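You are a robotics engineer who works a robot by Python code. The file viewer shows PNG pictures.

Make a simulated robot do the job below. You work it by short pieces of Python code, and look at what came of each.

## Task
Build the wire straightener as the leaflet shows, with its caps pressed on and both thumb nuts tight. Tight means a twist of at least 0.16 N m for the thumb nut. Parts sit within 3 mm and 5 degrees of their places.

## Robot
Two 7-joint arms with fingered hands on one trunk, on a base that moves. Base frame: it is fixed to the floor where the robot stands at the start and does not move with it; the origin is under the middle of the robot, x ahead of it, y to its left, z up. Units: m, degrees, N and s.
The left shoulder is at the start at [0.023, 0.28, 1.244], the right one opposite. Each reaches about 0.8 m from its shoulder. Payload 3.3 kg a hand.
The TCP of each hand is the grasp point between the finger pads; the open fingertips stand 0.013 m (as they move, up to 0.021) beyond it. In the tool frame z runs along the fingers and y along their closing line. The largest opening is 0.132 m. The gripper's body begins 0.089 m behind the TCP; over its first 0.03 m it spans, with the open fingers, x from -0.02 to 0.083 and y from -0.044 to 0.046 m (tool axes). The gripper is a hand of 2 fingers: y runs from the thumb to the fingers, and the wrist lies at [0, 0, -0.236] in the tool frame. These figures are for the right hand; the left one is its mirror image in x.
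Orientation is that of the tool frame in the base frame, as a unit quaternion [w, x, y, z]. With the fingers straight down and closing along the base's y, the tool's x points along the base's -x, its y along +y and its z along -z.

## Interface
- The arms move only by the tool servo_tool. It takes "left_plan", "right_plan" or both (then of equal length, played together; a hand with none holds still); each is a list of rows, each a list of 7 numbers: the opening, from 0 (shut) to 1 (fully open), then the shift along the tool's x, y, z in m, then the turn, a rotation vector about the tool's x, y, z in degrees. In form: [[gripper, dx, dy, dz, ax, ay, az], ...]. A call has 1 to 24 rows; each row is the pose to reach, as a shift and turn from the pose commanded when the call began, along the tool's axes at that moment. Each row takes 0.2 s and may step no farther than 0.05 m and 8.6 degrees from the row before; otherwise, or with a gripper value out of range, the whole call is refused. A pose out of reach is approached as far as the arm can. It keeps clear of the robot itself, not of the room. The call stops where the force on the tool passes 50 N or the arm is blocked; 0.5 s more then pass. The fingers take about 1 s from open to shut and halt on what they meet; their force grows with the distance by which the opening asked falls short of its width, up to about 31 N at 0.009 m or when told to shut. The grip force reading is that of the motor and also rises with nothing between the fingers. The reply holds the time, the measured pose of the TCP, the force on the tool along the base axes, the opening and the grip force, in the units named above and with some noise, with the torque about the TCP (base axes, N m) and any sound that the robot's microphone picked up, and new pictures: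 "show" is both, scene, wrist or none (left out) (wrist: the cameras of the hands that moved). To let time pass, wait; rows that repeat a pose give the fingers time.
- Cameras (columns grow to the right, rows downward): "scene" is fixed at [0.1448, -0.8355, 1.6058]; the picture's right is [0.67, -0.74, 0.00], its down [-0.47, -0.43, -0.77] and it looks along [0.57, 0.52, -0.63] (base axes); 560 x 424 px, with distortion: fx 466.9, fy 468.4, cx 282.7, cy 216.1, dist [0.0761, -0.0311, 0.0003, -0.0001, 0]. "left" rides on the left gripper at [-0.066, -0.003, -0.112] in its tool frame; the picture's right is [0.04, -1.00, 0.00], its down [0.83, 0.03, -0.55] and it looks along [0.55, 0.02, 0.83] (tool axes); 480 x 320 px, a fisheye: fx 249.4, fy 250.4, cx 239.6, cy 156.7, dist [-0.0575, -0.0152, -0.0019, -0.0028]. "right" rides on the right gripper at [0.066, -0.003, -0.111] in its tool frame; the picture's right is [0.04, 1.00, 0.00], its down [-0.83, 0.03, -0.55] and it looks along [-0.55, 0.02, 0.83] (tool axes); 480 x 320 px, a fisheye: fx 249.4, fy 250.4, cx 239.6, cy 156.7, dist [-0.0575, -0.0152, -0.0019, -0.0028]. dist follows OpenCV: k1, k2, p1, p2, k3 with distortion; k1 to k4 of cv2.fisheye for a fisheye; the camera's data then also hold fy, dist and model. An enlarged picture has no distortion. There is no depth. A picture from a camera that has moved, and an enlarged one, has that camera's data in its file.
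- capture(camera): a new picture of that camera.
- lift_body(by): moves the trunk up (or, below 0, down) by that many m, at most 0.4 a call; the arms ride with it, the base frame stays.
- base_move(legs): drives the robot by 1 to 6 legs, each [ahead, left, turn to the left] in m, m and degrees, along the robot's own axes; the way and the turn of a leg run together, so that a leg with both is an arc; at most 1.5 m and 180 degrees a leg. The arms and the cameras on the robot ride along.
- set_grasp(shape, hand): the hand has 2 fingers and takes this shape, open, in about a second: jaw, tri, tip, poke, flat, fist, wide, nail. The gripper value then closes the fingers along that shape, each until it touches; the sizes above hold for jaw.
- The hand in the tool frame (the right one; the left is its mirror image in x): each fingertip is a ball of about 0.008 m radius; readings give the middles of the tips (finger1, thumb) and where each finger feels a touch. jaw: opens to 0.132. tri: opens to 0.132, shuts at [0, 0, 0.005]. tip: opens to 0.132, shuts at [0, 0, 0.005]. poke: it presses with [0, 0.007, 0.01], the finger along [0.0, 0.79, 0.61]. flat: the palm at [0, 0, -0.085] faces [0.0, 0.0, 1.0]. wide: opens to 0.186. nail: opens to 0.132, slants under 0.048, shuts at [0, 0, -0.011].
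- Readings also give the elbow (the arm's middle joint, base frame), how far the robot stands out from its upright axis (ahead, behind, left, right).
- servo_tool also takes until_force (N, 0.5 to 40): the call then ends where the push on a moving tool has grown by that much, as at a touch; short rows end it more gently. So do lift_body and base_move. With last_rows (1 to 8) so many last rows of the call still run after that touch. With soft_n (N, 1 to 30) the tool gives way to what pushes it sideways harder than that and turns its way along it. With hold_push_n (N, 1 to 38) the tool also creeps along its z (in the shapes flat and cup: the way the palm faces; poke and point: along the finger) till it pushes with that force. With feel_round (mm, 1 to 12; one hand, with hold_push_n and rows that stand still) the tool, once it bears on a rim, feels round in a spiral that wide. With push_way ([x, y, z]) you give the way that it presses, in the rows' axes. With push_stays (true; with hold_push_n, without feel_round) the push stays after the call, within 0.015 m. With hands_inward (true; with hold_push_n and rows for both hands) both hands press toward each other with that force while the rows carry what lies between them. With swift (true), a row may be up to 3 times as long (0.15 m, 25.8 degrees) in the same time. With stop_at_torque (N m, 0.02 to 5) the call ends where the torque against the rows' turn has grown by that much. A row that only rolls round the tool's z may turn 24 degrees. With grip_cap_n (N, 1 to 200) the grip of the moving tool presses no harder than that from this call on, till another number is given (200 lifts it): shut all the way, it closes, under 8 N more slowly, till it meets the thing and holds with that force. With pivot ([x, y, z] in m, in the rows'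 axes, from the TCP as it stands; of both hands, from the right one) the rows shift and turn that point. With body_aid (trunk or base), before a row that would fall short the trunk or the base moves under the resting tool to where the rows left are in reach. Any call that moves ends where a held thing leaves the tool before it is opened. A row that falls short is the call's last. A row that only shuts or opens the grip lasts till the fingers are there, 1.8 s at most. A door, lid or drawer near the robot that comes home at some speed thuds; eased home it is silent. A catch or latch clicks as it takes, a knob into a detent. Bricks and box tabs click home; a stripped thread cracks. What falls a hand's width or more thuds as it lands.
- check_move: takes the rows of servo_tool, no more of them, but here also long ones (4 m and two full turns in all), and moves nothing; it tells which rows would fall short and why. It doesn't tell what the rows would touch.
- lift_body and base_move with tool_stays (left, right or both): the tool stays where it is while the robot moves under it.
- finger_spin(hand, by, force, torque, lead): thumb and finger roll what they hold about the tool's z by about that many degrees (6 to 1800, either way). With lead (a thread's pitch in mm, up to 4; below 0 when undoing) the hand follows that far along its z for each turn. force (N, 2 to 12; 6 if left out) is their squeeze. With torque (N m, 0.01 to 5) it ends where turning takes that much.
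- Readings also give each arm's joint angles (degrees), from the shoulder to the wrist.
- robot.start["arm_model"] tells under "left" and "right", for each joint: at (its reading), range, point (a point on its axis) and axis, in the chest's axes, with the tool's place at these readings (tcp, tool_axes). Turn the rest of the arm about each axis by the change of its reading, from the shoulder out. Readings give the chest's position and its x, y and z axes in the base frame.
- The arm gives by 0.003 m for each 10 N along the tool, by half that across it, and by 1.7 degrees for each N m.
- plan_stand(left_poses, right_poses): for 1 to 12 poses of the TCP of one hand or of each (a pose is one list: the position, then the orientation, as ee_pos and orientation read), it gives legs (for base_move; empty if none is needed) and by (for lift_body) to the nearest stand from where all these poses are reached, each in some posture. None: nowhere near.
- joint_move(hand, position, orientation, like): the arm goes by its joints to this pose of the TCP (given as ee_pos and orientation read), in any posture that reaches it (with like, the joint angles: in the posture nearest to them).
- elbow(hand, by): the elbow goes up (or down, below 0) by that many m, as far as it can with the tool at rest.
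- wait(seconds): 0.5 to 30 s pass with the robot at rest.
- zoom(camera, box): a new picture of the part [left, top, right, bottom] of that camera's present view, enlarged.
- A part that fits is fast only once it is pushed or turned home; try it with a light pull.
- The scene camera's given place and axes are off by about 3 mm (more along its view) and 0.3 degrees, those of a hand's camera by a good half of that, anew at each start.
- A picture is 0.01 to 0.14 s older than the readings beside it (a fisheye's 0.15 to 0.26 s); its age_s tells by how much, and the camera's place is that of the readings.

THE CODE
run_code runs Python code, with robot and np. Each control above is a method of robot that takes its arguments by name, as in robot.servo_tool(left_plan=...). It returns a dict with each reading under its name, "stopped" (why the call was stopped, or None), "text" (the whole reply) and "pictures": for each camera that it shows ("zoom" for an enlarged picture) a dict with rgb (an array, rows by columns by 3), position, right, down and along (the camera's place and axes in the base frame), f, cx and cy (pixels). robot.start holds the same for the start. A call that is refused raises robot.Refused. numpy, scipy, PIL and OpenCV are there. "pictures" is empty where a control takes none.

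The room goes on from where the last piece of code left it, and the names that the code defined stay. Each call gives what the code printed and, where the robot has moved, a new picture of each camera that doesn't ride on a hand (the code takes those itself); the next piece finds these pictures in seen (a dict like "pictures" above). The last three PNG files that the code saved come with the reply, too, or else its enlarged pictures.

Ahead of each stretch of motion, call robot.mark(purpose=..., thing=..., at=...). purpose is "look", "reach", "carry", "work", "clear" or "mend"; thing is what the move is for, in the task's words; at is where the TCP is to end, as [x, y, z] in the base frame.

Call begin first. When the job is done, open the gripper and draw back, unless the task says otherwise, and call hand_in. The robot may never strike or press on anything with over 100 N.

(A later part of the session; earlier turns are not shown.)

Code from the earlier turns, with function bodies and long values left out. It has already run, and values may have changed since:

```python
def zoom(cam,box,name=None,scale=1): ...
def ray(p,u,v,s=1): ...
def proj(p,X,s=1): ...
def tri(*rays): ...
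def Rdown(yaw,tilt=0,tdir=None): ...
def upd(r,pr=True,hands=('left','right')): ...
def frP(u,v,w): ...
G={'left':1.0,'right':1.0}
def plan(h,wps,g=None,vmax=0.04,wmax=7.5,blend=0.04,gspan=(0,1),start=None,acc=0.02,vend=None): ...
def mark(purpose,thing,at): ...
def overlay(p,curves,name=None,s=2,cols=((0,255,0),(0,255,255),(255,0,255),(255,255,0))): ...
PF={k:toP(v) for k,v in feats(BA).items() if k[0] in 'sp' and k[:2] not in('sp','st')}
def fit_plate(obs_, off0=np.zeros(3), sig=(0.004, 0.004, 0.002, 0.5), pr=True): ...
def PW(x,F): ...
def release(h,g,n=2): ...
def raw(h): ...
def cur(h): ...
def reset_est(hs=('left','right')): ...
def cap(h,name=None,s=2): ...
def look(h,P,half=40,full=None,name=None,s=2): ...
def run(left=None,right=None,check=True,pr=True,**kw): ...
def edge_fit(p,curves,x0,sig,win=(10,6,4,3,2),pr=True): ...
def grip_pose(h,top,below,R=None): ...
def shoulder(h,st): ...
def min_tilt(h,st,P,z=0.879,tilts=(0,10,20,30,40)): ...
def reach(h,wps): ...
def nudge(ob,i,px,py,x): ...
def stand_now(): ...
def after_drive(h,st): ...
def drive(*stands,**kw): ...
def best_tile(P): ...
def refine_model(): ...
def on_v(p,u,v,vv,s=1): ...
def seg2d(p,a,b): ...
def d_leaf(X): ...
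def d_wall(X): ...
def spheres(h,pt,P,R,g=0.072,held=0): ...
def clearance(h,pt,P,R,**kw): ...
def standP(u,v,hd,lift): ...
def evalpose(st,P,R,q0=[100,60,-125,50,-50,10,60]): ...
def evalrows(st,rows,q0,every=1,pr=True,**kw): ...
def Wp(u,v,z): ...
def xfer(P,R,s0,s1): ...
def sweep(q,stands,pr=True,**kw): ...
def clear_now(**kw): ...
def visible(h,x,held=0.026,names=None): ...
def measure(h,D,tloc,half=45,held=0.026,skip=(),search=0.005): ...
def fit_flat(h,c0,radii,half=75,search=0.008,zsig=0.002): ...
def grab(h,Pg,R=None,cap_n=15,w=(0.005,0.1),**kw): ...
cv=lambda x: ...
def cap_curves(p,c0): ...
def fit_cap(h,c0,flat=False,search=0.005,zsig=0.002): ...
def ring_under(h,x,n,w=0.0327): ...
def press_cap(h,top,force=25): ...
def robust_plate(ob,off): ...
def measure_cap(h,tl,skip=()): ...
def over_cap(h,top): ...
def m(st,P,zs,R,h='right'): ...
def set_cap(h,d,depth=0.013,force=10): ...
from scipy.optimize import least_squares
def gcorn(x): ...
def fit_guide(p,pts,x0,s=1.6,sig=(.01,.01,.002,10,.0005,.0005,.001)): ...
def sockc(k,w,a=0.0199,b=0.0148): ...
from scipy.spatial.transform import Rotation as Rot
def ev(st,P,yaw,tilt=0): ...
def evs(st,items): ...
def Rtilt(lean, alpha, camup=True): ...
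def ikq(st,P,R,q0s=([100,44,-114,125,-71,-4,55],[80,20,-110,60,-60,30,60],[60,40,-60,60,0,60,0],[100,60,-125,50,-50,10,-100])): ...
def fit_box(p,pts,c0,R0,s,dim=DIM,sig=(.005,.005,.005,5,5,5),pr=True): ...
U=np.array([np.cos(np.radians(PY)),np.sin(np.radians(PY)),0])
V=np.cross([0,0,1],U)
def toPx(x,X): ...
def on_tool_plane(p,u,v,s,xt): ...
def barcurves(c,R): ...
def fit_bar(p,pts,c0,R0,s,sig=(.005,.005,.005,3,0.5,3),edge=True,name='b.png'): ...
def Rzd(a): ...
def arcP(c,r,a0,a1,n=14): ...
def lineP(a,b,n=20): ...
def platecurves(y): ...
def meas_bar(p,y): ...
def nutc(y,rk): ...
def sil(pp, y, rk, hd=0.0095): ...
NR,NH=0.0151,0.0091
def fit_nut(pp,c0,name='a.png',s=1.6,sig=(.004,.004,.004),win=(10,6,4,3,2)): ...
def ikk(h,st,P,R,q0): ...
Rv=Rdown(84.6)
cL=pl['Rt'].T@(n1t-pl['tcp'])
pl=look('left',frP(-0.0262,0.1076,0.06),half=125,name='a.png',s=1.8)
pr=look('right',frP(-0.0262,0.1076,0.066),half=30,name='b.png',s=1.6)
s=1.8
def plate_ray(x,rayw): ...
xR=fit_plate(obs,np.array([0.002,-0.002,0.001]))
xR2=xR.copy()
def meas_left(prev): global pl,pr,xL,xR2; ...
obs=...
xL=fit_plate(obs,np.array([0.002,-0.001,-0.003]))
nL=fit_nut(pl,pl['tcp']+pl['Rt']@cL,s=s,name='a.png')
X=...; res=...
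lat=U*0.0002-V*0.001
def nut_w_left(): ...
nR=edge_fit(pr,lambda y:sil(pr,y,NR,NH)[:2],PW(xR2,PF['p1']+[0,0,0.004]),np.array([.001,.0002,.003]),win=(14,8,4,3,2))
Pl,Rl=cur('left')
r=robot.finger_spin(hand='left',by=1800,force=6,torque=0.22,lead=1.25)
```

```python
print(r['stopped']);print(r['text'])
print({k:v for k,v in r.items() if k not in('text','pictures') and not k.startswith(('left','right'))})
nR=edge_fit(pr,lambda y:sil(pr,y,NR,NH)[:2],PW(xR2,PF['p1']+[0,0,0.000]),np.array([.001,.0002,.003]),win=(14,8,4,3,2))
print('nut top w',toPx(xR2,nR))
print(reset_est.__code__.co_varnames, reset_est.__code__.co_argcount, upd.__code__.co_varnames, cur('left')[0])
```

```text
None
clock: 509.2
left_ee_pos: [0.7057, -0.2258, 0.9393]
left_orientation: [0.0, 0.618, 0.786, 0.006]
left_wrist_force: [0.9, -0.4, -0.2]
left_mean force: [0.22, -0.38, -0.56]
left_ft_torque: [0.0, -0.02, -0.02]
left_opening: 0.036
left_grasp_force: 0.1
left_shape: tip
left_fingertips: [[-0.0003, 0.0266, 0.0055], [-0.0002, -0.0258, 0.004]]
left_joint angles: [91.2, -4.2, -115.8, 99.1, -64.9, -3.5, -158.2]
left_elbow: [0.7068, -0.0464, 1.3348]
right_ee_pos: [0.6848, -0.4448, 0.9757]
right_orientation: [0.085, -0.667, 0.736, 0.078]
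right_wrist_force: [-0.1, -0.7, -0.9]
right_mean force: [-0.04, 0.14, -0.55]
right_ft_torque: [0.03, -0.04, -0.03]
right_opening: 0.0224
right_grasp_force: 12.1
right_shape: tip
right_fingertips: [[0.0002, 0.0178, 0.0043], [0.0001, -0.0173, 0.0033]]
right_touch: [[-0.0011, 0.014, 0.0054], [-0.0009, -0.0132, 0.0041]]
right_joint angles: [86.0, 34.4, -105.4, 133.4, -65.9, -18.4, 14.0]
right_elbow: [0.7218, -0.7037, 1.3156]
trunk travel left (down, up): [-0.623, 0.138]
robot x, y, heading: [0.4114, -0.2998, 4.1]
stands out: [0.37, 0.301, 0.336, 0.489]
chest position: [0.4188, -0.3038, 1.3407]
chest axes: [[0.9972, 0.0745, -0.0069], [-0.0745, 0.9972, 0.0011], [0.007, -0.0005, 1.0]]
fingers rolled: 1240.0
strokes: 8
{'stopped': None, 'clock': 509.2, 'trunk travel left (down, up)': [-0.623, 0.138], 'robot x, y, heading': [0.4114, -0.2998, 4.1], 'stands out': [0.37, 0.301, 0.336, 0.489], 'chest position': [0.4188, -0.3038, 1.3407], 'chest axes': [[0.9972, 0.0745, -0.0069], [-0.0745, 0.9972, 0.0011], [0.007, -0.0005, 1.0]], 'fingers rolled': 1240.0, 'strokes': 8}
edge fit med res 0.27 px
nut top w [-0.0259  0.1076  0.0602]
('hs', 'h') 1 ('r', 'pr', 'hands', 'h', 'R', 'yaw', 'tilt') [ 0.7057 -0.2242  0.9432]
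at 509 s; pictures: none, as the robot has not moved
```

```python
upd(r,pr=False);reset_est(('left','right'))
G['left']=0.036/0.132
pr=look('right',cur('right')[0],half=60,name='a.png',s=1.6)
pl=cap('left','c.png')
z=zoom('scene',[295,232,345,280],'b.png')
```

```text
at 509 s; pictures: a.png, c.png, b.png
```

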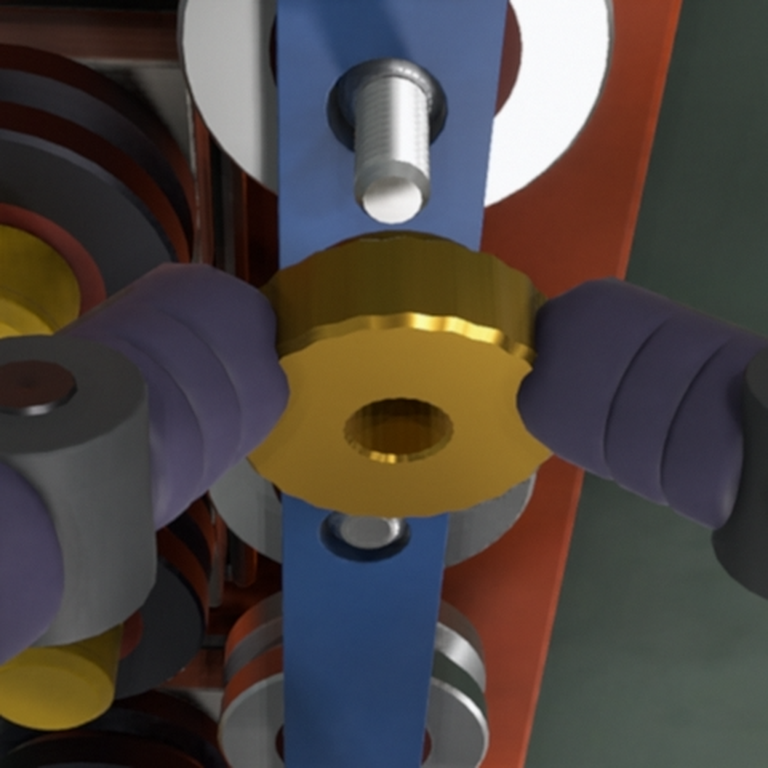

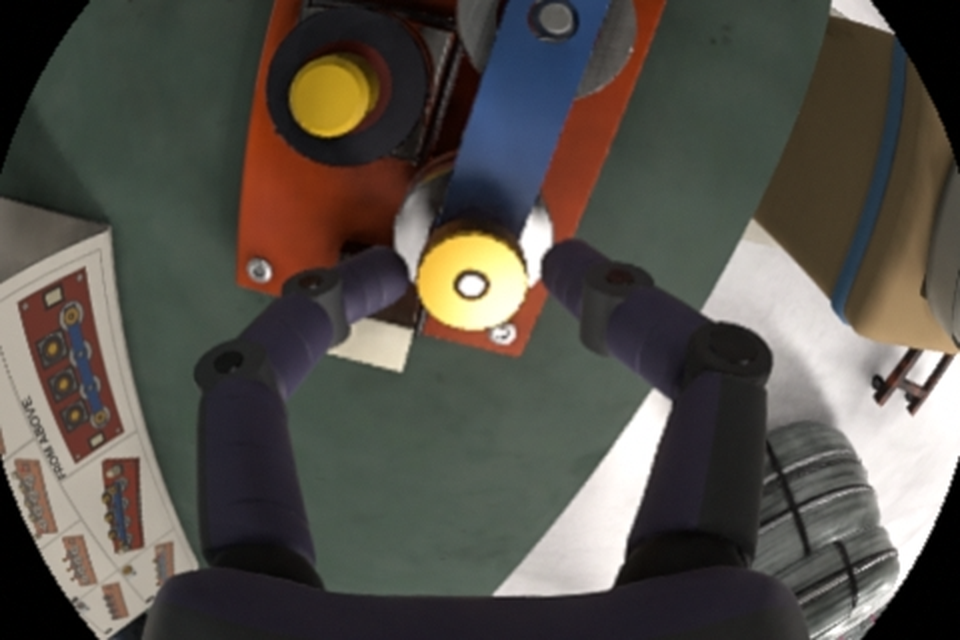

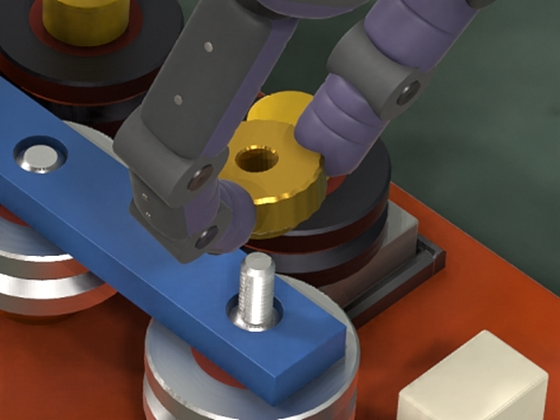

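```python
prw=look('right',frP(-0.0264,-0.1076,0.06),half=120,name='c.png',s=1.8)
def nut_axes(t):
    return Rot.from_rotvec(U*np.radians(t[0])+V*np.radians(t[1])).as_matrix()
def ring(c,R,r,h,n=180):
    a=np.linspace(0,2*np.pi,n);return c+(R@np.c_[r*np.cos(a),r*np.sin(a),np.full(n,h)].T).T
RINGS={'hole':(0.0047,0.0),'far':(0.0149,-0.0006),'ch':(0.0147,-0.0003),'low':(0.0151,-0.0091),'col':(0.0102,-0.0147)}
def pr2(p,X,s):
    uv=np.array(proj(p,X,s));return uv if uv.shape[-1]==2 else uv.T
def curve_d(uv,pt):
    a=uv[:-1];b=uv[1:];d=b-a;t=np.clip(((pt-a)*d).sum(1)/(d*d).sum(1),0,1);q=a+t[:,None]*d;dd=np.linalg.norm(q-pt,axis=1);i=dd.argmin()
    return dd[i]*np.sign(d[i,0]*(pt-a[i])[1]-d[i,1]*(pt-a[i])[0])
def fit_nut5(views,y0,sig=(.005,.005,.005,10,4)):
    y0=np.array(y0,float)
    def f(y):
        r=[]
        for p,s,x,pts,wt in views:
            c=PW(x,y[:3]);R=nut_axes(y[3:])
            for k,l in pts.items():
                uv=pr2(p,ring(c,R,*RINGS[k]),s)
                r+=[wt*curve_d(uv,np.array(q,float)) for q in l]
        return np.r_[r,(y-y0)/np.array(sig)]
    r=least_squares(f,y0,x_scale=sig,loss='soft_l1');print('res',np.round(r.fun[:-5],1));return r.x
def align(p,x,F,u,v,s):
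    o,d=ray(p,u,v,s);T=PW(x,F);x2=x.copy();x2[:3]+=(o+d*((T-o)@d)/(d@d))-T;print('shift',np.round((x2-x)[:3]*1000,1));return x2
xR3=align(pr,xR,PF['p4'],392,199,1.6)
xS=align(z,np.zeros(4),PF['p4'],257,260,1)
print(pr2(z,PW(xS,PF['p3']),1),pr2(pr,PW(xR3,PF['p3']),1.6))
ptsR={'hole':[(345,430),(453,428),(399,398),(399,462)],'far':[(400,517),(300,497),(500,495),(250,462),(550,457)],'ch':[(405,321),(470,329),(330,330),(515,346),(295,345)],'low':[(400,236),(320,250),(480,253),(275,277),(530,287)]}
ptsS={'hole':[(234,158),(280,158),(257,144),(257,173)],'ch':[(285,197),(315,181),(260,201)],'low':[(280,235),(312,219),(258,237)]}
y0=np.r_[toPx(xR3,pr['tcp']+pr['Rt']@np.array([-0.006,0.001,0.0])),-4,0]
yR=fit_nut5([(pr,1.6,xR3,ptsR,0.5)],y0);print('right only',yR[:3]-PF['p4'],yR[3:])
yB=fit_nut5([(pr,1.6,xR3,ptsR,0.5),(z,1,xS,ptsS,0.7)],y0);print('both',yB[:3]-PF['p4'],yB[3:])
overlay(pr,[ring(PW(xR3,yB[:3]),nut_axes(yB[3:]),*RINGS[k]) for k in('hole','far','low','col')],'a.png',s=1.6)
overlay(z,[ring(PW(xS,yB[:3]),nut_axes(yB[3:]),*RINGS[k]) for k in('hole','far','low','col')],'b.png',s=1)
```

```text
shift [0.  0.4 0.3]
shift [ 2.8 -3.6  0.1]
[[ 38.3859 154.8345]] [[372.394  529.1459]]
res [ 0.8  0.8  0.1  0.4  0.1 -0.5 -0.  -0.2  0.1 -0.5 -0.   0.   0.7 -0.6  1.3  1.1 -0.4 -0.3 -2.3]
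right only [-0.0008  0.0026  0.0305] [-7.4569 -0.9742]
res [ 0.8  0.3  0.   0.6  0.3 -0.7  0.1 -0.6 -0.2 -0.7 -0.5 -0.  -0.1 -0.7  0.5  0.4 -1.5 -1.1 -3.4  0.3  2.4  0.4  1.4  1.1  2.8  0.2  3.7  3.   2.9]
both [-0.0008  0.0018  0.0313] [-7.7867 -1.3207]
at 509 s; pictures: c.png, a.png, b.png
```

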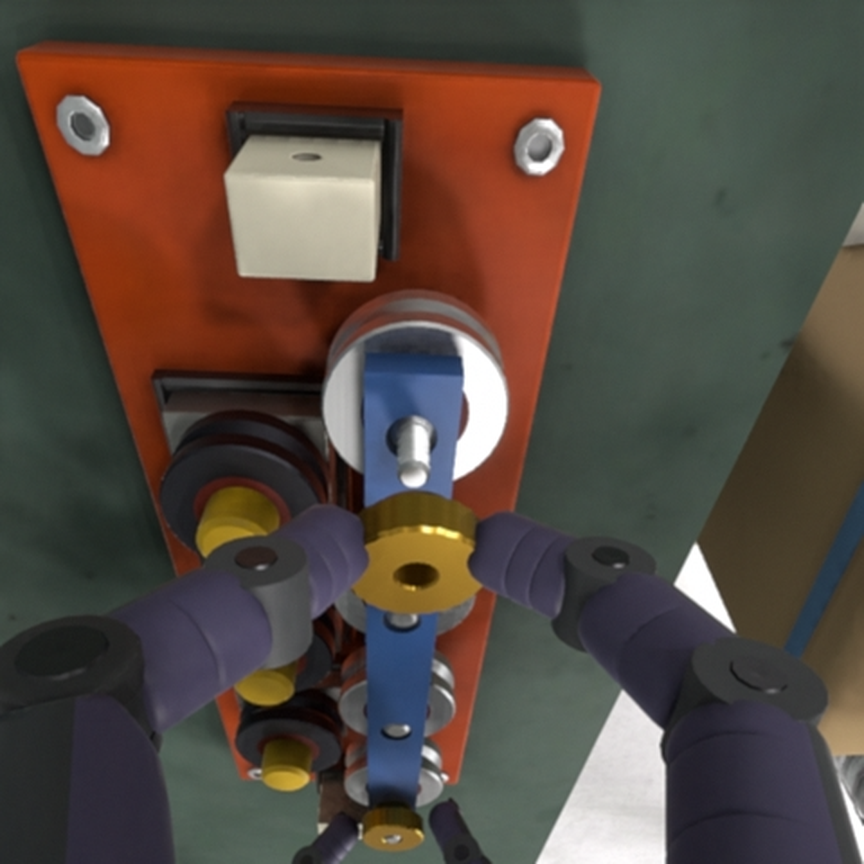

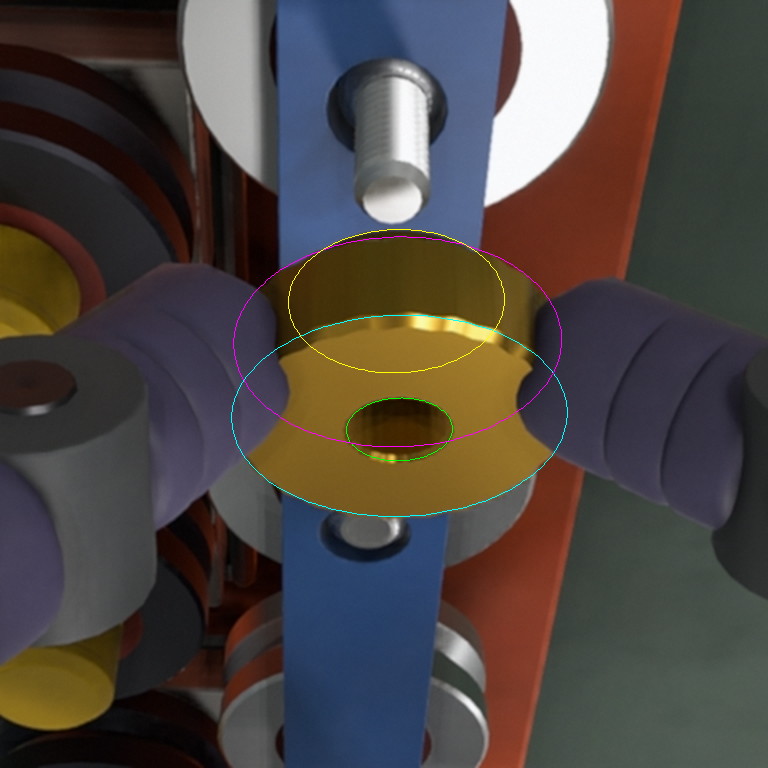

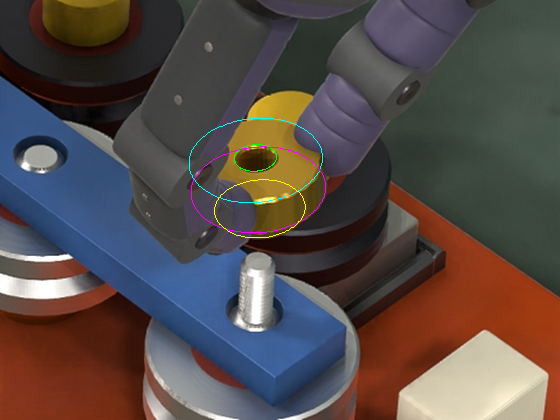

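```python
yb=(yR+yB)/2
ax=nut_axes(yb[3:])[:,2];top=PW(xR3,yb[:3]);bot=top-ax*0.0147
dR=nut_axes(yb[3:]).T
tgt=PW(xR3,PF['p4']+[0,0,0.003])
Pr,Rr=pr['tcp'],pr['Rt']
Pn_=tgt+dR@(Pr-bot);Rn_=dR@Rr
print((Pn_-Pr)*1000)
mark('carry','thumb nut',Pn_-[0,0,0.013])
r=run(right=plan('right',[(Pn_+[0,0,0.007],Rn_),(Pn_,Rn_)],g=0.0,vmax=0.006,acc=0.006,wmax=4,blend=0.003))
pr=look('right',frP(-0.0264,-0.1076,0.066),half=80,name='a.png',s=1.8)
z=zoom('scene',[295,232,345,280],'b.png')
```

```text
[  0.5516  -2.3307 -14.0696]
t 510.7 stopped: None
r [0.6837, -0.4469, 0.9606] yaw 84.7 tilt 20.9 F [0.3, 0.8, 0.1] M [0.01, -0.05, -0.03] open 0.0218 g 12.0 q [79.3, 44.9, -104.6, 132.0, -56.0, -20.2, -2.1]
at 511 s; pictures: scene, a.png, b.png
```

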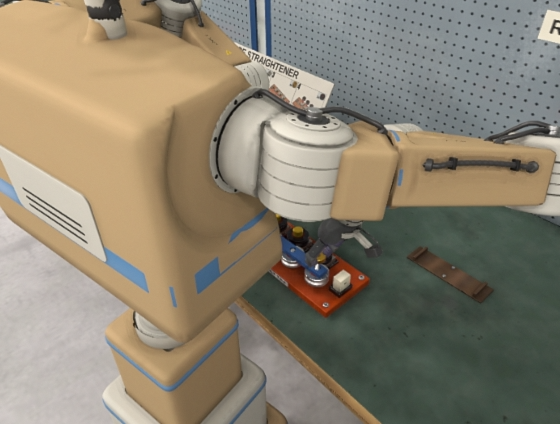

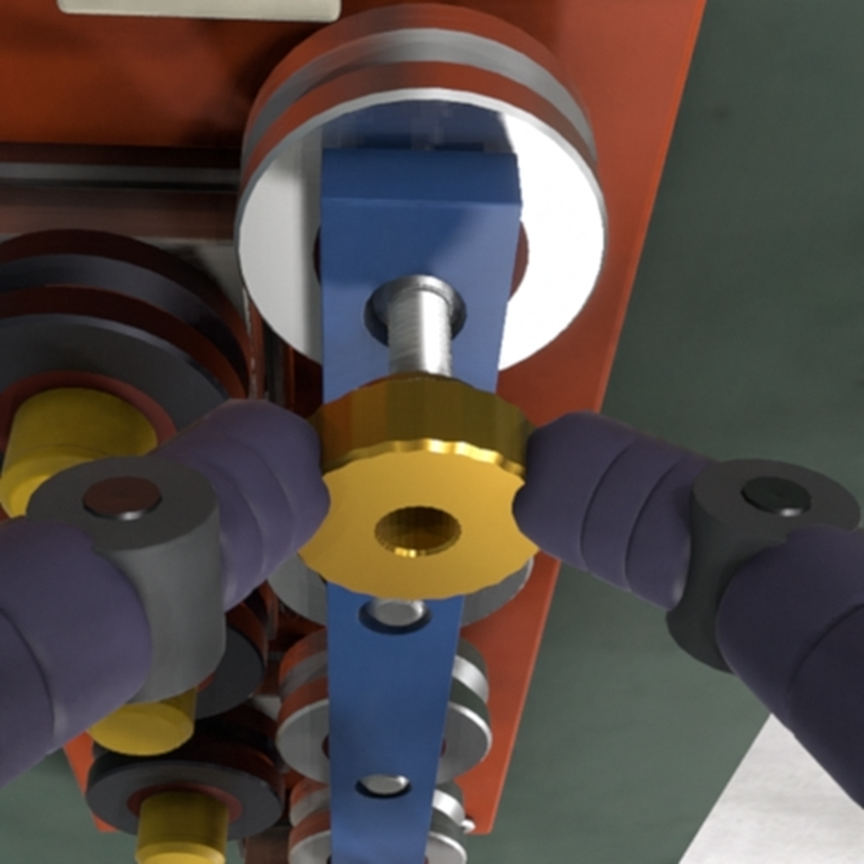

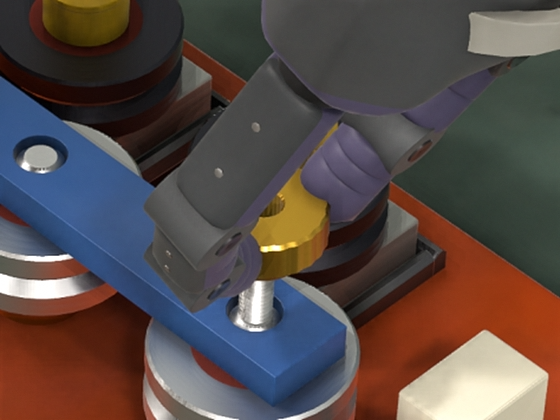

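```python
s=1.8
def fitx(p,s,x0,pts,curves):
    def f(x):
        r=[]
        for F,uv in pts: r+=list(np.ravel(pr2(p,PW(x,F),s))-uv)
        for C,l in curves:
            uv=pr2(p,np.array([PW(x,F) for F in C]),s);r+=[curve_d(uv,np.array(q,float)) for q in l]
        return np.r_[np.array(r)/1.5,(x-x0)/np.array([.003,.003,.003,.2])]
    r=least_squares(f,x0,x_scale=[.001,.001,.001,.1]);print(np.round(r.x[:3]*1000,1),np.round(r.fun[:-4],1));return r.x
rol=arcP([-0.0264,-0.1076,0.0338],0.0249,0,360,120)
xR4=fitx(pr,s,xR3,[(PF['p3'],(396,609)),(PF['p2'],(383,782)),(np.array([-0.0665,0.1745,-0.002]),(493,832))],[(rol,[(420,89),(234,243),(608,245),(310,362),(520,362),(300,125),(545,128)])])
ptsR={'hole':[(374,531),(461,531),(417,505),(417,556)],'far':[(417,600),(330,580),(500,583),(300,553),(537,553)],'ch':[(420,445),(480,453),(355,455),(515,468)],'low':[(420,377),(350,391),(490,392),(318,410)]}
y0=np.r_[PF['p4']+[0,0,0.0177],0,0]
yR=fit_nut5([(pr,s,xR4,ptsR,0.6)],y0,sig=(.005,.005,.005,4,2));print('right only',yR[:3]-PF['p4'],yR[3:])
ptsS={'hole':[(286,207),(275,217)],'ch':[(285,246),(318,230),(263,249)],'low':[(285,278),(318,262),(258,280)],'far':[(329,205)]}
yB=fit_nut5([(pr,s,xR4,ptsR,0.6),(z,1,xS,ptsS,0.5)],y0,sig=(.005,.005,.005,4,2));print('both',yB[:3]-PF['p4'],yB[3:])
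stud=[ring(PW(xR4,PF['p4']),np.eye(3),0.004,h) for h in(-0.001,-0.008,-0.015)]
overlay(pr,[ring(PW(xR4,yB[:3]),nut_axes(yB[3:]),*RINGS[k]) for k in('hole','far','low','col')]+stud+[np.array([PW(xR4,F) for F in rol])],'a.png',s=s)
overlay(z,[ring(PW(xS,yB[:3]),nut_axes(yB[3:]),*RINGS[k]) for k in('hole','far','low','col')],'b.png',s=1)
```

```text
[ 0.5 -4.2  1.5] [ 2.2 -0.5  2.9 -1.  -2.6  1.7  0.7 -2.2  1.   0.2 -0.3  0.2 -0.7]
res [ 1.7  0.4  0.5  0.3  0.3  0.1  0.5 -1.3 -0.8 -0.6 -0.2 -0.4  0.2  0.9  0.2 -0.  -0.3]
right only [0.0006 0.0011 0.0187] [-0.2907  0.4092]
res [ 1.7 -0.2  0.6  0.3  0.5 -0.1  0.5 -1.8 -1.3 -0.6 -0.5 -0.2 -0.5  0.1 -0.5 -1.1 -1.1  2.4  3.6  2.1  1.7  2.8  3.4  2.9  3.5 -0.4]
both [ 0.0006 -0.0001  0.0196] [-0.8785  0.0939]
at 511 s; pictures: a.png, b.png
```

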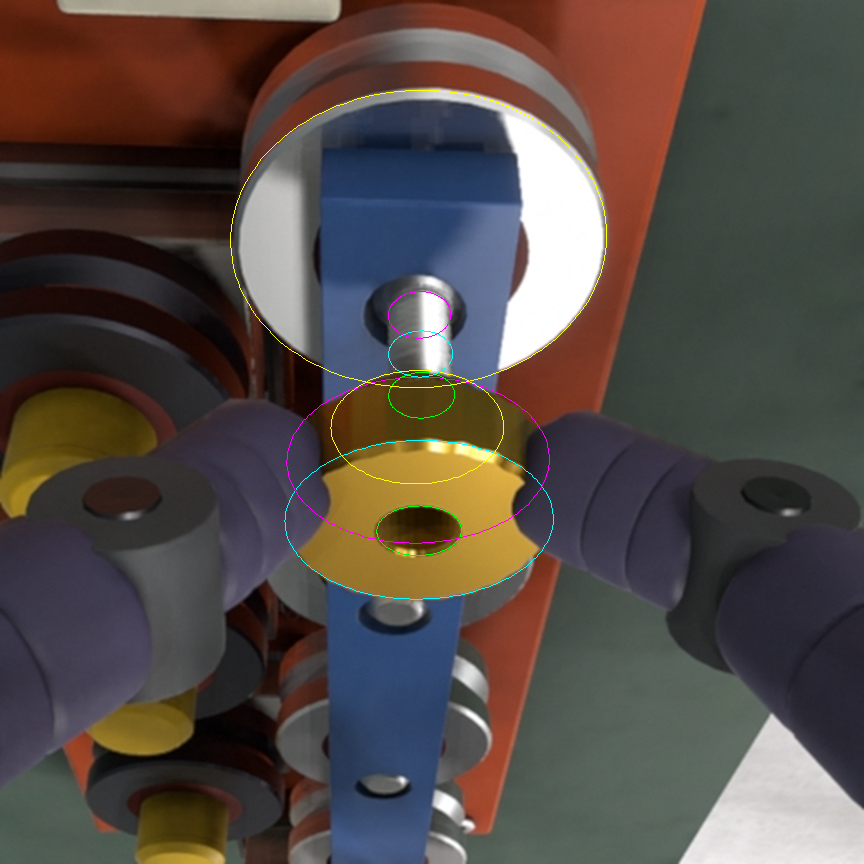

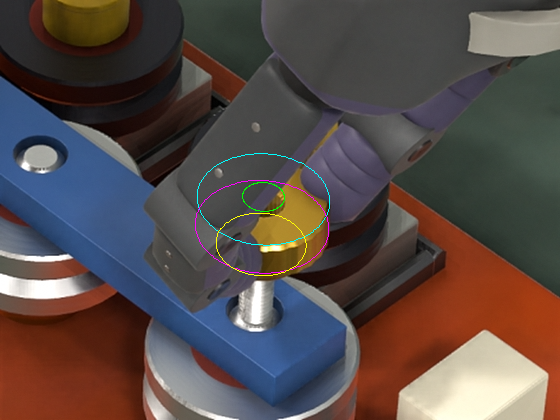

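```python
Pr,Rr=cur('right')
lat=-U*0.0006-V*0.0003
r=run(right=plan('right',[(Pr+lat+[0,0,-0.001],Rr),(Pr+lat+[0,0,-0.0165],Rr)],g=0.0,vmax=0.0025,acc=0.0025,blend=0.0005),until_force=3)
print('went',(raw('right')[0]-Pr)*1000)
pr=look('right',frP(-0.0264,-0.1076,0.06),half=80,name='a.png',s=1.8)
z=zoom('scene',[295,232,345,280],'b.png')
```

```text
t 512.9 stopped: stopped in row 8 (right hand): the force on the tool changed by as much as was asked; the commanded pose now lies on the row's line, as far along as the tool got
r [0.6838, -0.4472, 0.9456] yaw 84.7 tilt 21.1 F [0.9, 2.4, 0.6] M [0.01, -0.03, -0.05] open 0.0216 g 12.2 q [76.5, 45.1, -105.1, 129.9, -54.0, -21.7, -5.7]
went [ -1.0561  -0.1385 -15.7213]
at 513 s; pictures: scene, a.png, b.png
```

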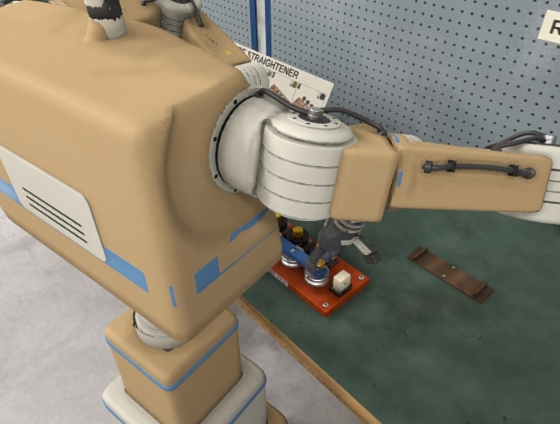

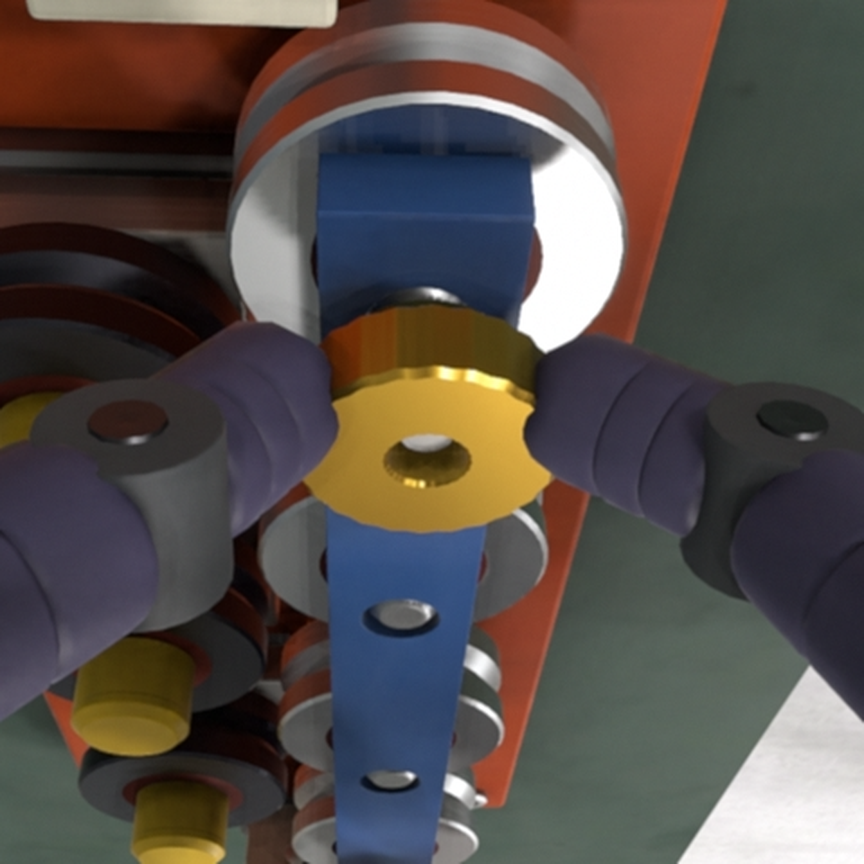

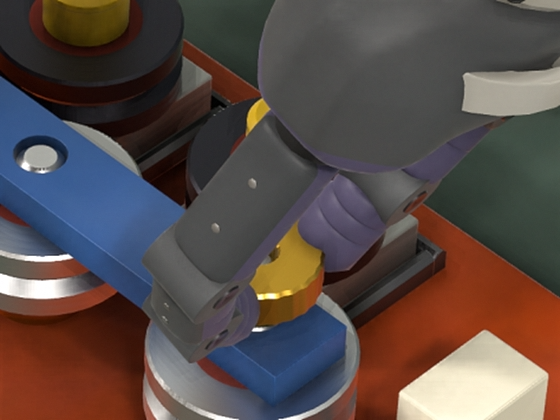

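```python
mark('reach','thumb nut',PW(xR4,PF['p4']+[0,0,0.007]))
r=run(right=release('right',0.31,3))
assert r['right_opening']>0.036 and r['right_grasp_force']<2
Pt=PW(xR4,PF['p4']+[0,0,0.0045+0.0025])
print(Pt,cur('right')[0])
r=run(right=plan('right',[(Pt,Rv)],g=0.31,vmax=0.006,wmax=6),until_force=4)
pr=look('right',frP(-0.0264,-0.1076,0.06),half=110,name='a.png',s=1.8)
nt=fit_nut(pr,PW(xR4,PF['p4']+[0,0,0.0045]),s=1.8)
z=zoom('scene',[295,232,345,280],'b.png')
```

```text
t 514.3 stopped: None
r [0.6834, -0.4472, 0.9453] yaw 84.7 tilt 20.9 F [-0.8, -1.0, 0.0] M [0.02, 0.01, 0.0] open 0.042 g 0.0 q [76.5, 45.0, -105.2, 129.8, -54.1, -21.8, -5.5]
[ 0.683  -0.4417  0.9492] [ 0.6837 -0.4472  0.9455]
t 515.6 stopped: None
r [0.685, -0.4406, 0.9499] yaw 84.3 tilt 0.2 F [-0.2, 0.5, 0.3] M [-0.01, -0.02, -0.04] open 0.042 g 0.1 q [89.8, 16.4, -112.8, 124.2, -70.9, -13.5, 25.7]
edge fit med res 0.28 px
nut top [ 0.6823 -0.4398  0.9439] in tool mm [-1.4  1.5  5.5]
at 516 s; pictures: scene, a.png, b.png
```

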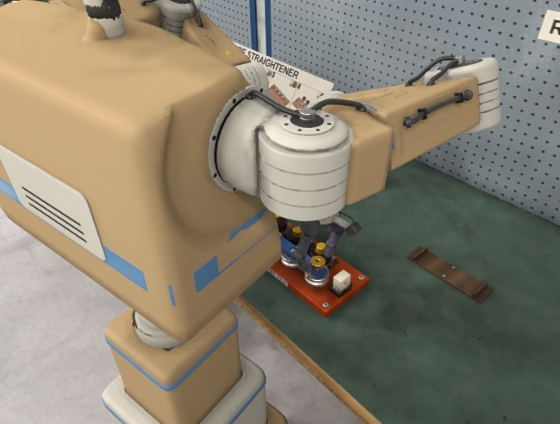

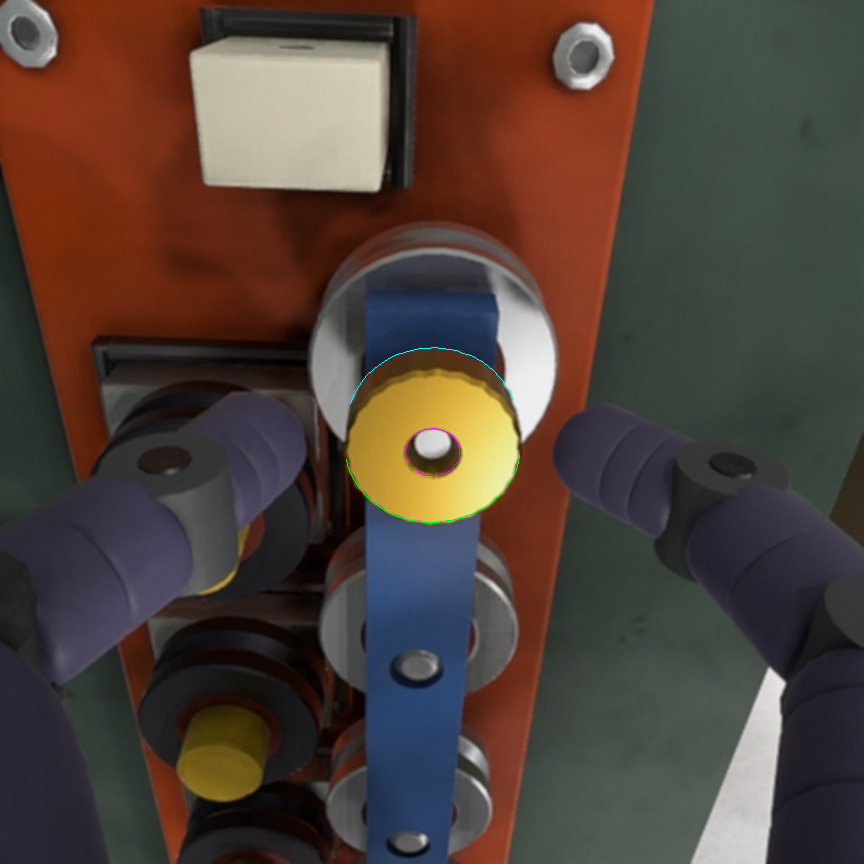

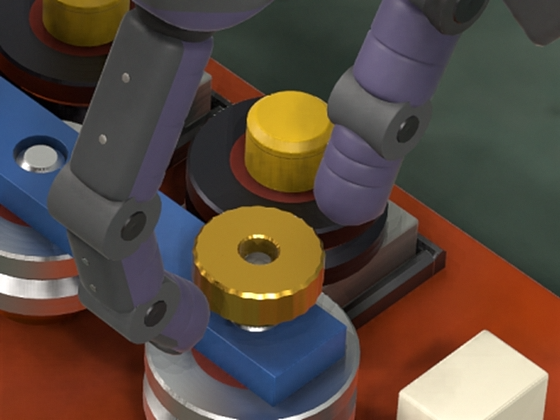

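```python
pl=look('left',frP(-0.0262,0.1076,0.06),half=80,name='a.png',s=1.8)
nL=fit_nut(pl,pl['tcp']+pl['Rt']@cL,s=1.8)
Pl,Rl=cur('left')
mark('work','thumb nut',Pl-[0,0,0.001])
r=robot.finger_spin(hand='left',by=900,force=8,torque=0.22,lead=1.25)
print(r['stopped']);print('\n'.join(l for l in r['text'].split('\n') if not l.startswith(('right','chest','trunk','robot','stands'))))
upd(r,pr=False);reset_est(('left',));G['left']=r['left_opening']/0.132
pl=look('left',frP(-0.0262,0.1076,0.06),half=80,name='a.png',s=1.8)
pr=look('right',frP(-0.0262,0.1076,0.054),half=26,name='b.png',s=1.6)
```

```text
edge fit med res 0.52 px
nut top [ 0.7065 -0.2262  0.9369] in tool mm [-0.6  0.6  2.4]
None
clock: 576.3
left_ee_pos: [0.7044, -0.2227, 0.9374]
left_orientation: [-0.027, 0.621, 0.782, 0.034]
left_wrist_force: [-0.7, 0.0, 0.5]
left_mean force: [0.41, 0.12, -0.55]
left_ft_torque: [0.01, 0.02, 0.0]
left_opening: 0.0564
left_grasp_force: 0.1
left_shape: tip
left_fingertips: [[0.0007, 0.0356, 0.0052], [0.0008, -0.0365, 0.0051]]
left_joint angles: [92.6, -9.2, -118.6, 95.6, -65.8, 0.3, -157.1]
left_elbow: [0.7016, -0.074, 1.3416]
fingers rolled: 121.0
strokes: 6
at 576 s; pictures: scene, a.png, b.png
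```

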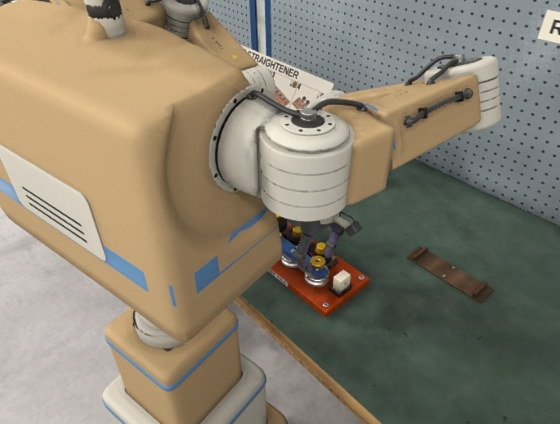

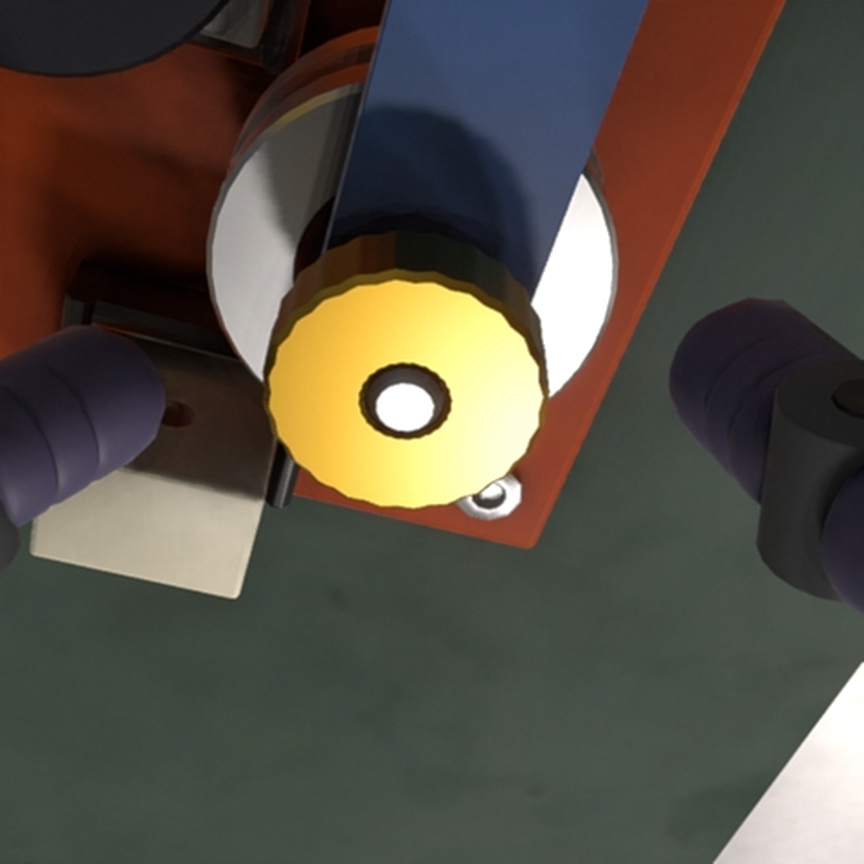

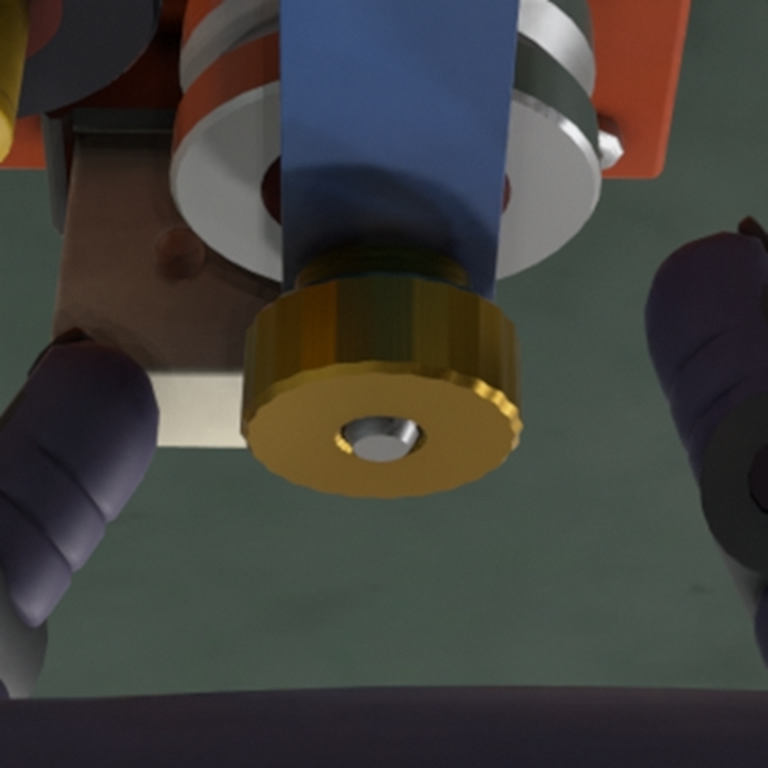

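```python
print(r['text']);print([k for k in r.keys()])
xR5=align(pr,xR,PF['p1'],378,448,1.6)
nR=edge_fit(pr,lambda y:sil(pr,y,NR,NH)[:2],PW(xR5,PF['p1']+[0,0,-0.001]),np.array([.001,.0002,.003]),win=(14,8,4,3,2))
print('nut top w',toPx(xR5,nR))
overlay(pr,sil(pr,nR,NR,NH)[:2]+[ring(PW(xR5,np.array([-0.0261,0.1076,0.0444])),np.eye(3),0.0102,0)],'b.png',s=1.6)
print(np.round(cur('left')[1],3))
cap('left','a.png');None
```

```text
clock: 576.3
left_ee_pos: [0.7044, -0.2227, 0.9374]
left_orientation: [-0.027, 0.621, 0.782, 0.034]
left_wrist_force: [-0.7, 0.0, 0.5]
left_mean force: [0.41, 0.12, -0.55]
left_ft_torque: [0.01, 0.02, 0.0]
left_opening: 0.0564
left_grasp_force: 0.1
left_shape: tip
left_fingertips: [[0.0007, 0.0356, 0.0052], [0.0008, -0.0365, 0.0051]]
left_joint angles: [92.6, -9.2, -118.6, 95.6, -65.8, 0.3, -157.1]
left_elbow: [0.7016, -0.074, 1.3416]
right_ee_pos: [0.6849, -0.4409, 0.9502]
right_orientation: [-0.001, -0.673, 0.74, 0.001]
right_wrist_force: [-0.5, -0.1, 0.4]
right_mean force: [-0.09, -0.2, 0.0]
right_ft_torque: [-0.02, 0.0, -0.01]
right_opening: 0.042
right_grasp_force: 0.1
right_shape: tip
right_fingertips: [[-0.0003, 0.0283, 0.0046], [-0.0002, -0.0291, 0.0035]]
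right_joint angles: [89.3, 16.2, -113.0, 123.3, -70.9, -13.3, 24.9]
right_elbow: [0.7432, -0.6151, 1.3275]
trunk travel left (down, up): [-0.624, 0.137]
robot x, y, heading: [0.4114, -0.2998, 4.1]
stands out: [0.375, 0.301, 0.339, 0.405]
chest position: [0.4193, -0.3041, 1.3426]
chest axes: [[0.9972, 0.0745, -0.0069], [-0.0745, 0.9972, 0.0007], [0.007, -0.0002, 1.0]]
fingers rolled: 121.0
strokes: 6
['stopped', 'text', 'clock', 'left_ee_pos', 'left_orientation', 'left_wrist_force', 'left_mean force', 'left_ft_torque', 'left_opening', 'left_grasp_force', 'left_shape', 'left_fingertips', 'left_joint angles', 'left_elbow', 'right_ee_pos', 'right_orientation', 'right_wrist_force', 'right_mean force', 'right_ft_torque', 'right_opening', 'right_grasp_force', 'right_shape', 'right_fingertips', 'right_joint angles', 'right_elbow', 'trunk travel left (down, up)', 'robot x, y, heading', 'stands out', 'chest position', 'chest axes', 'fingers rolled', 'strokes', 'pictures']
shift [-1.   0.1  0.1]
edge fit med res 0.45 px
nut top w [-0.0263  0.1075  0.059 ]
[[-0.227  0.974  0.   ]
 [ 0.97   0.226  0.087]
 [ 0.085  0.02  -0.996]]
at 576 s; pictures: b.png, a.png
```

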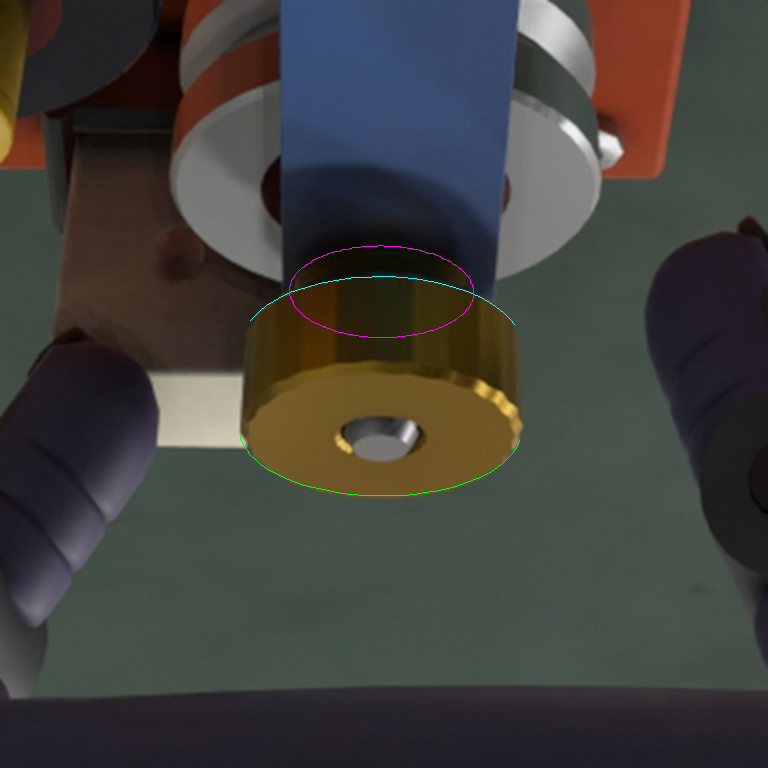

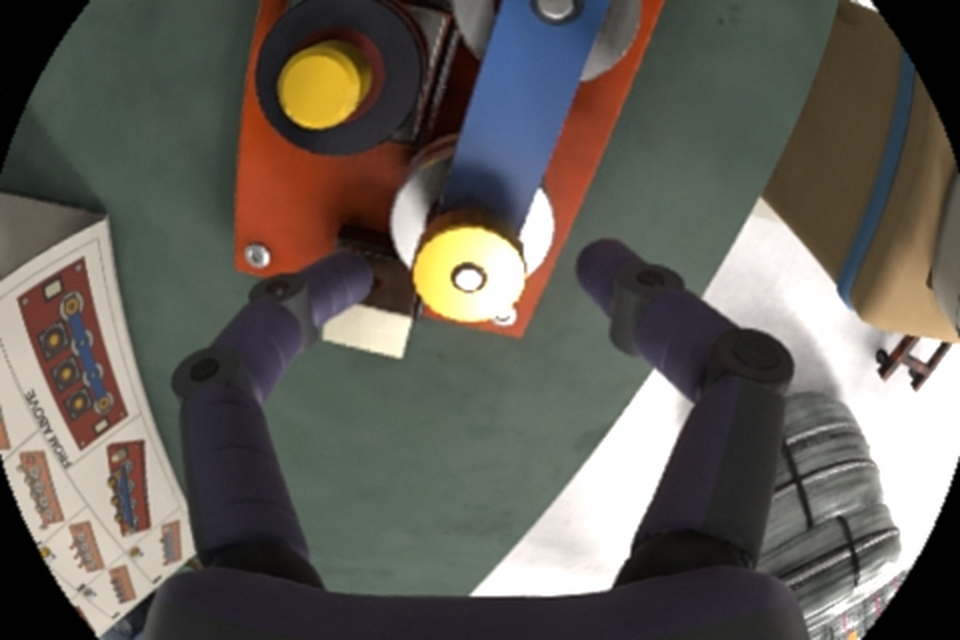

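```python
nL=fit_nut(pl,np.array([0.7055,-0.2255,0.9357]),s=1.8)
Pl,Rl=cur('left')
Rw=Rdown(-42)
Pt=nL+[0,0,0.003]
print(Pt-Pl)
mark('reach','thumb nut',Pt)
r=run(left=plan('left',[(Pt,Rw)],g=0.31,wmax=7),until_force=4)
pl=look('left',frP(-0.0262,0.1076,0.06),half=80,name='a.png',s=1.8)
nL=fit_nut(pl,nL,s=1.8)
pr=look('right',frP(-0.0262,0.1076,0.054),half=30,name='b.png',s=1.6)
```

```text
edge fit med res 0.54 px
nut top [ 0.7067 -0.2246  0.9361] in tool mm [-2.5  1.8  1.1]
[ 0.0023 -0.0019  0.0017]
t 578.4 stopped: None
l [0.7055, -0.2234, 0.9399] yaw -41.9 tilt 0.3 F [0.5, 0.3, 0.7] M [-0.02, -0.01, 0.04] open 0.0403 g 0.0 q [88.9, -2.3, -113.0, 98.8, -67.4, -4.8, -125.9]
edge fit med res 0.43 px
nut top [ 0.7066 -0.2238  0.9367] in tool mm [0.1 0.5 2.6]
at 578 s; pictures: scene, a.png, b.png
```

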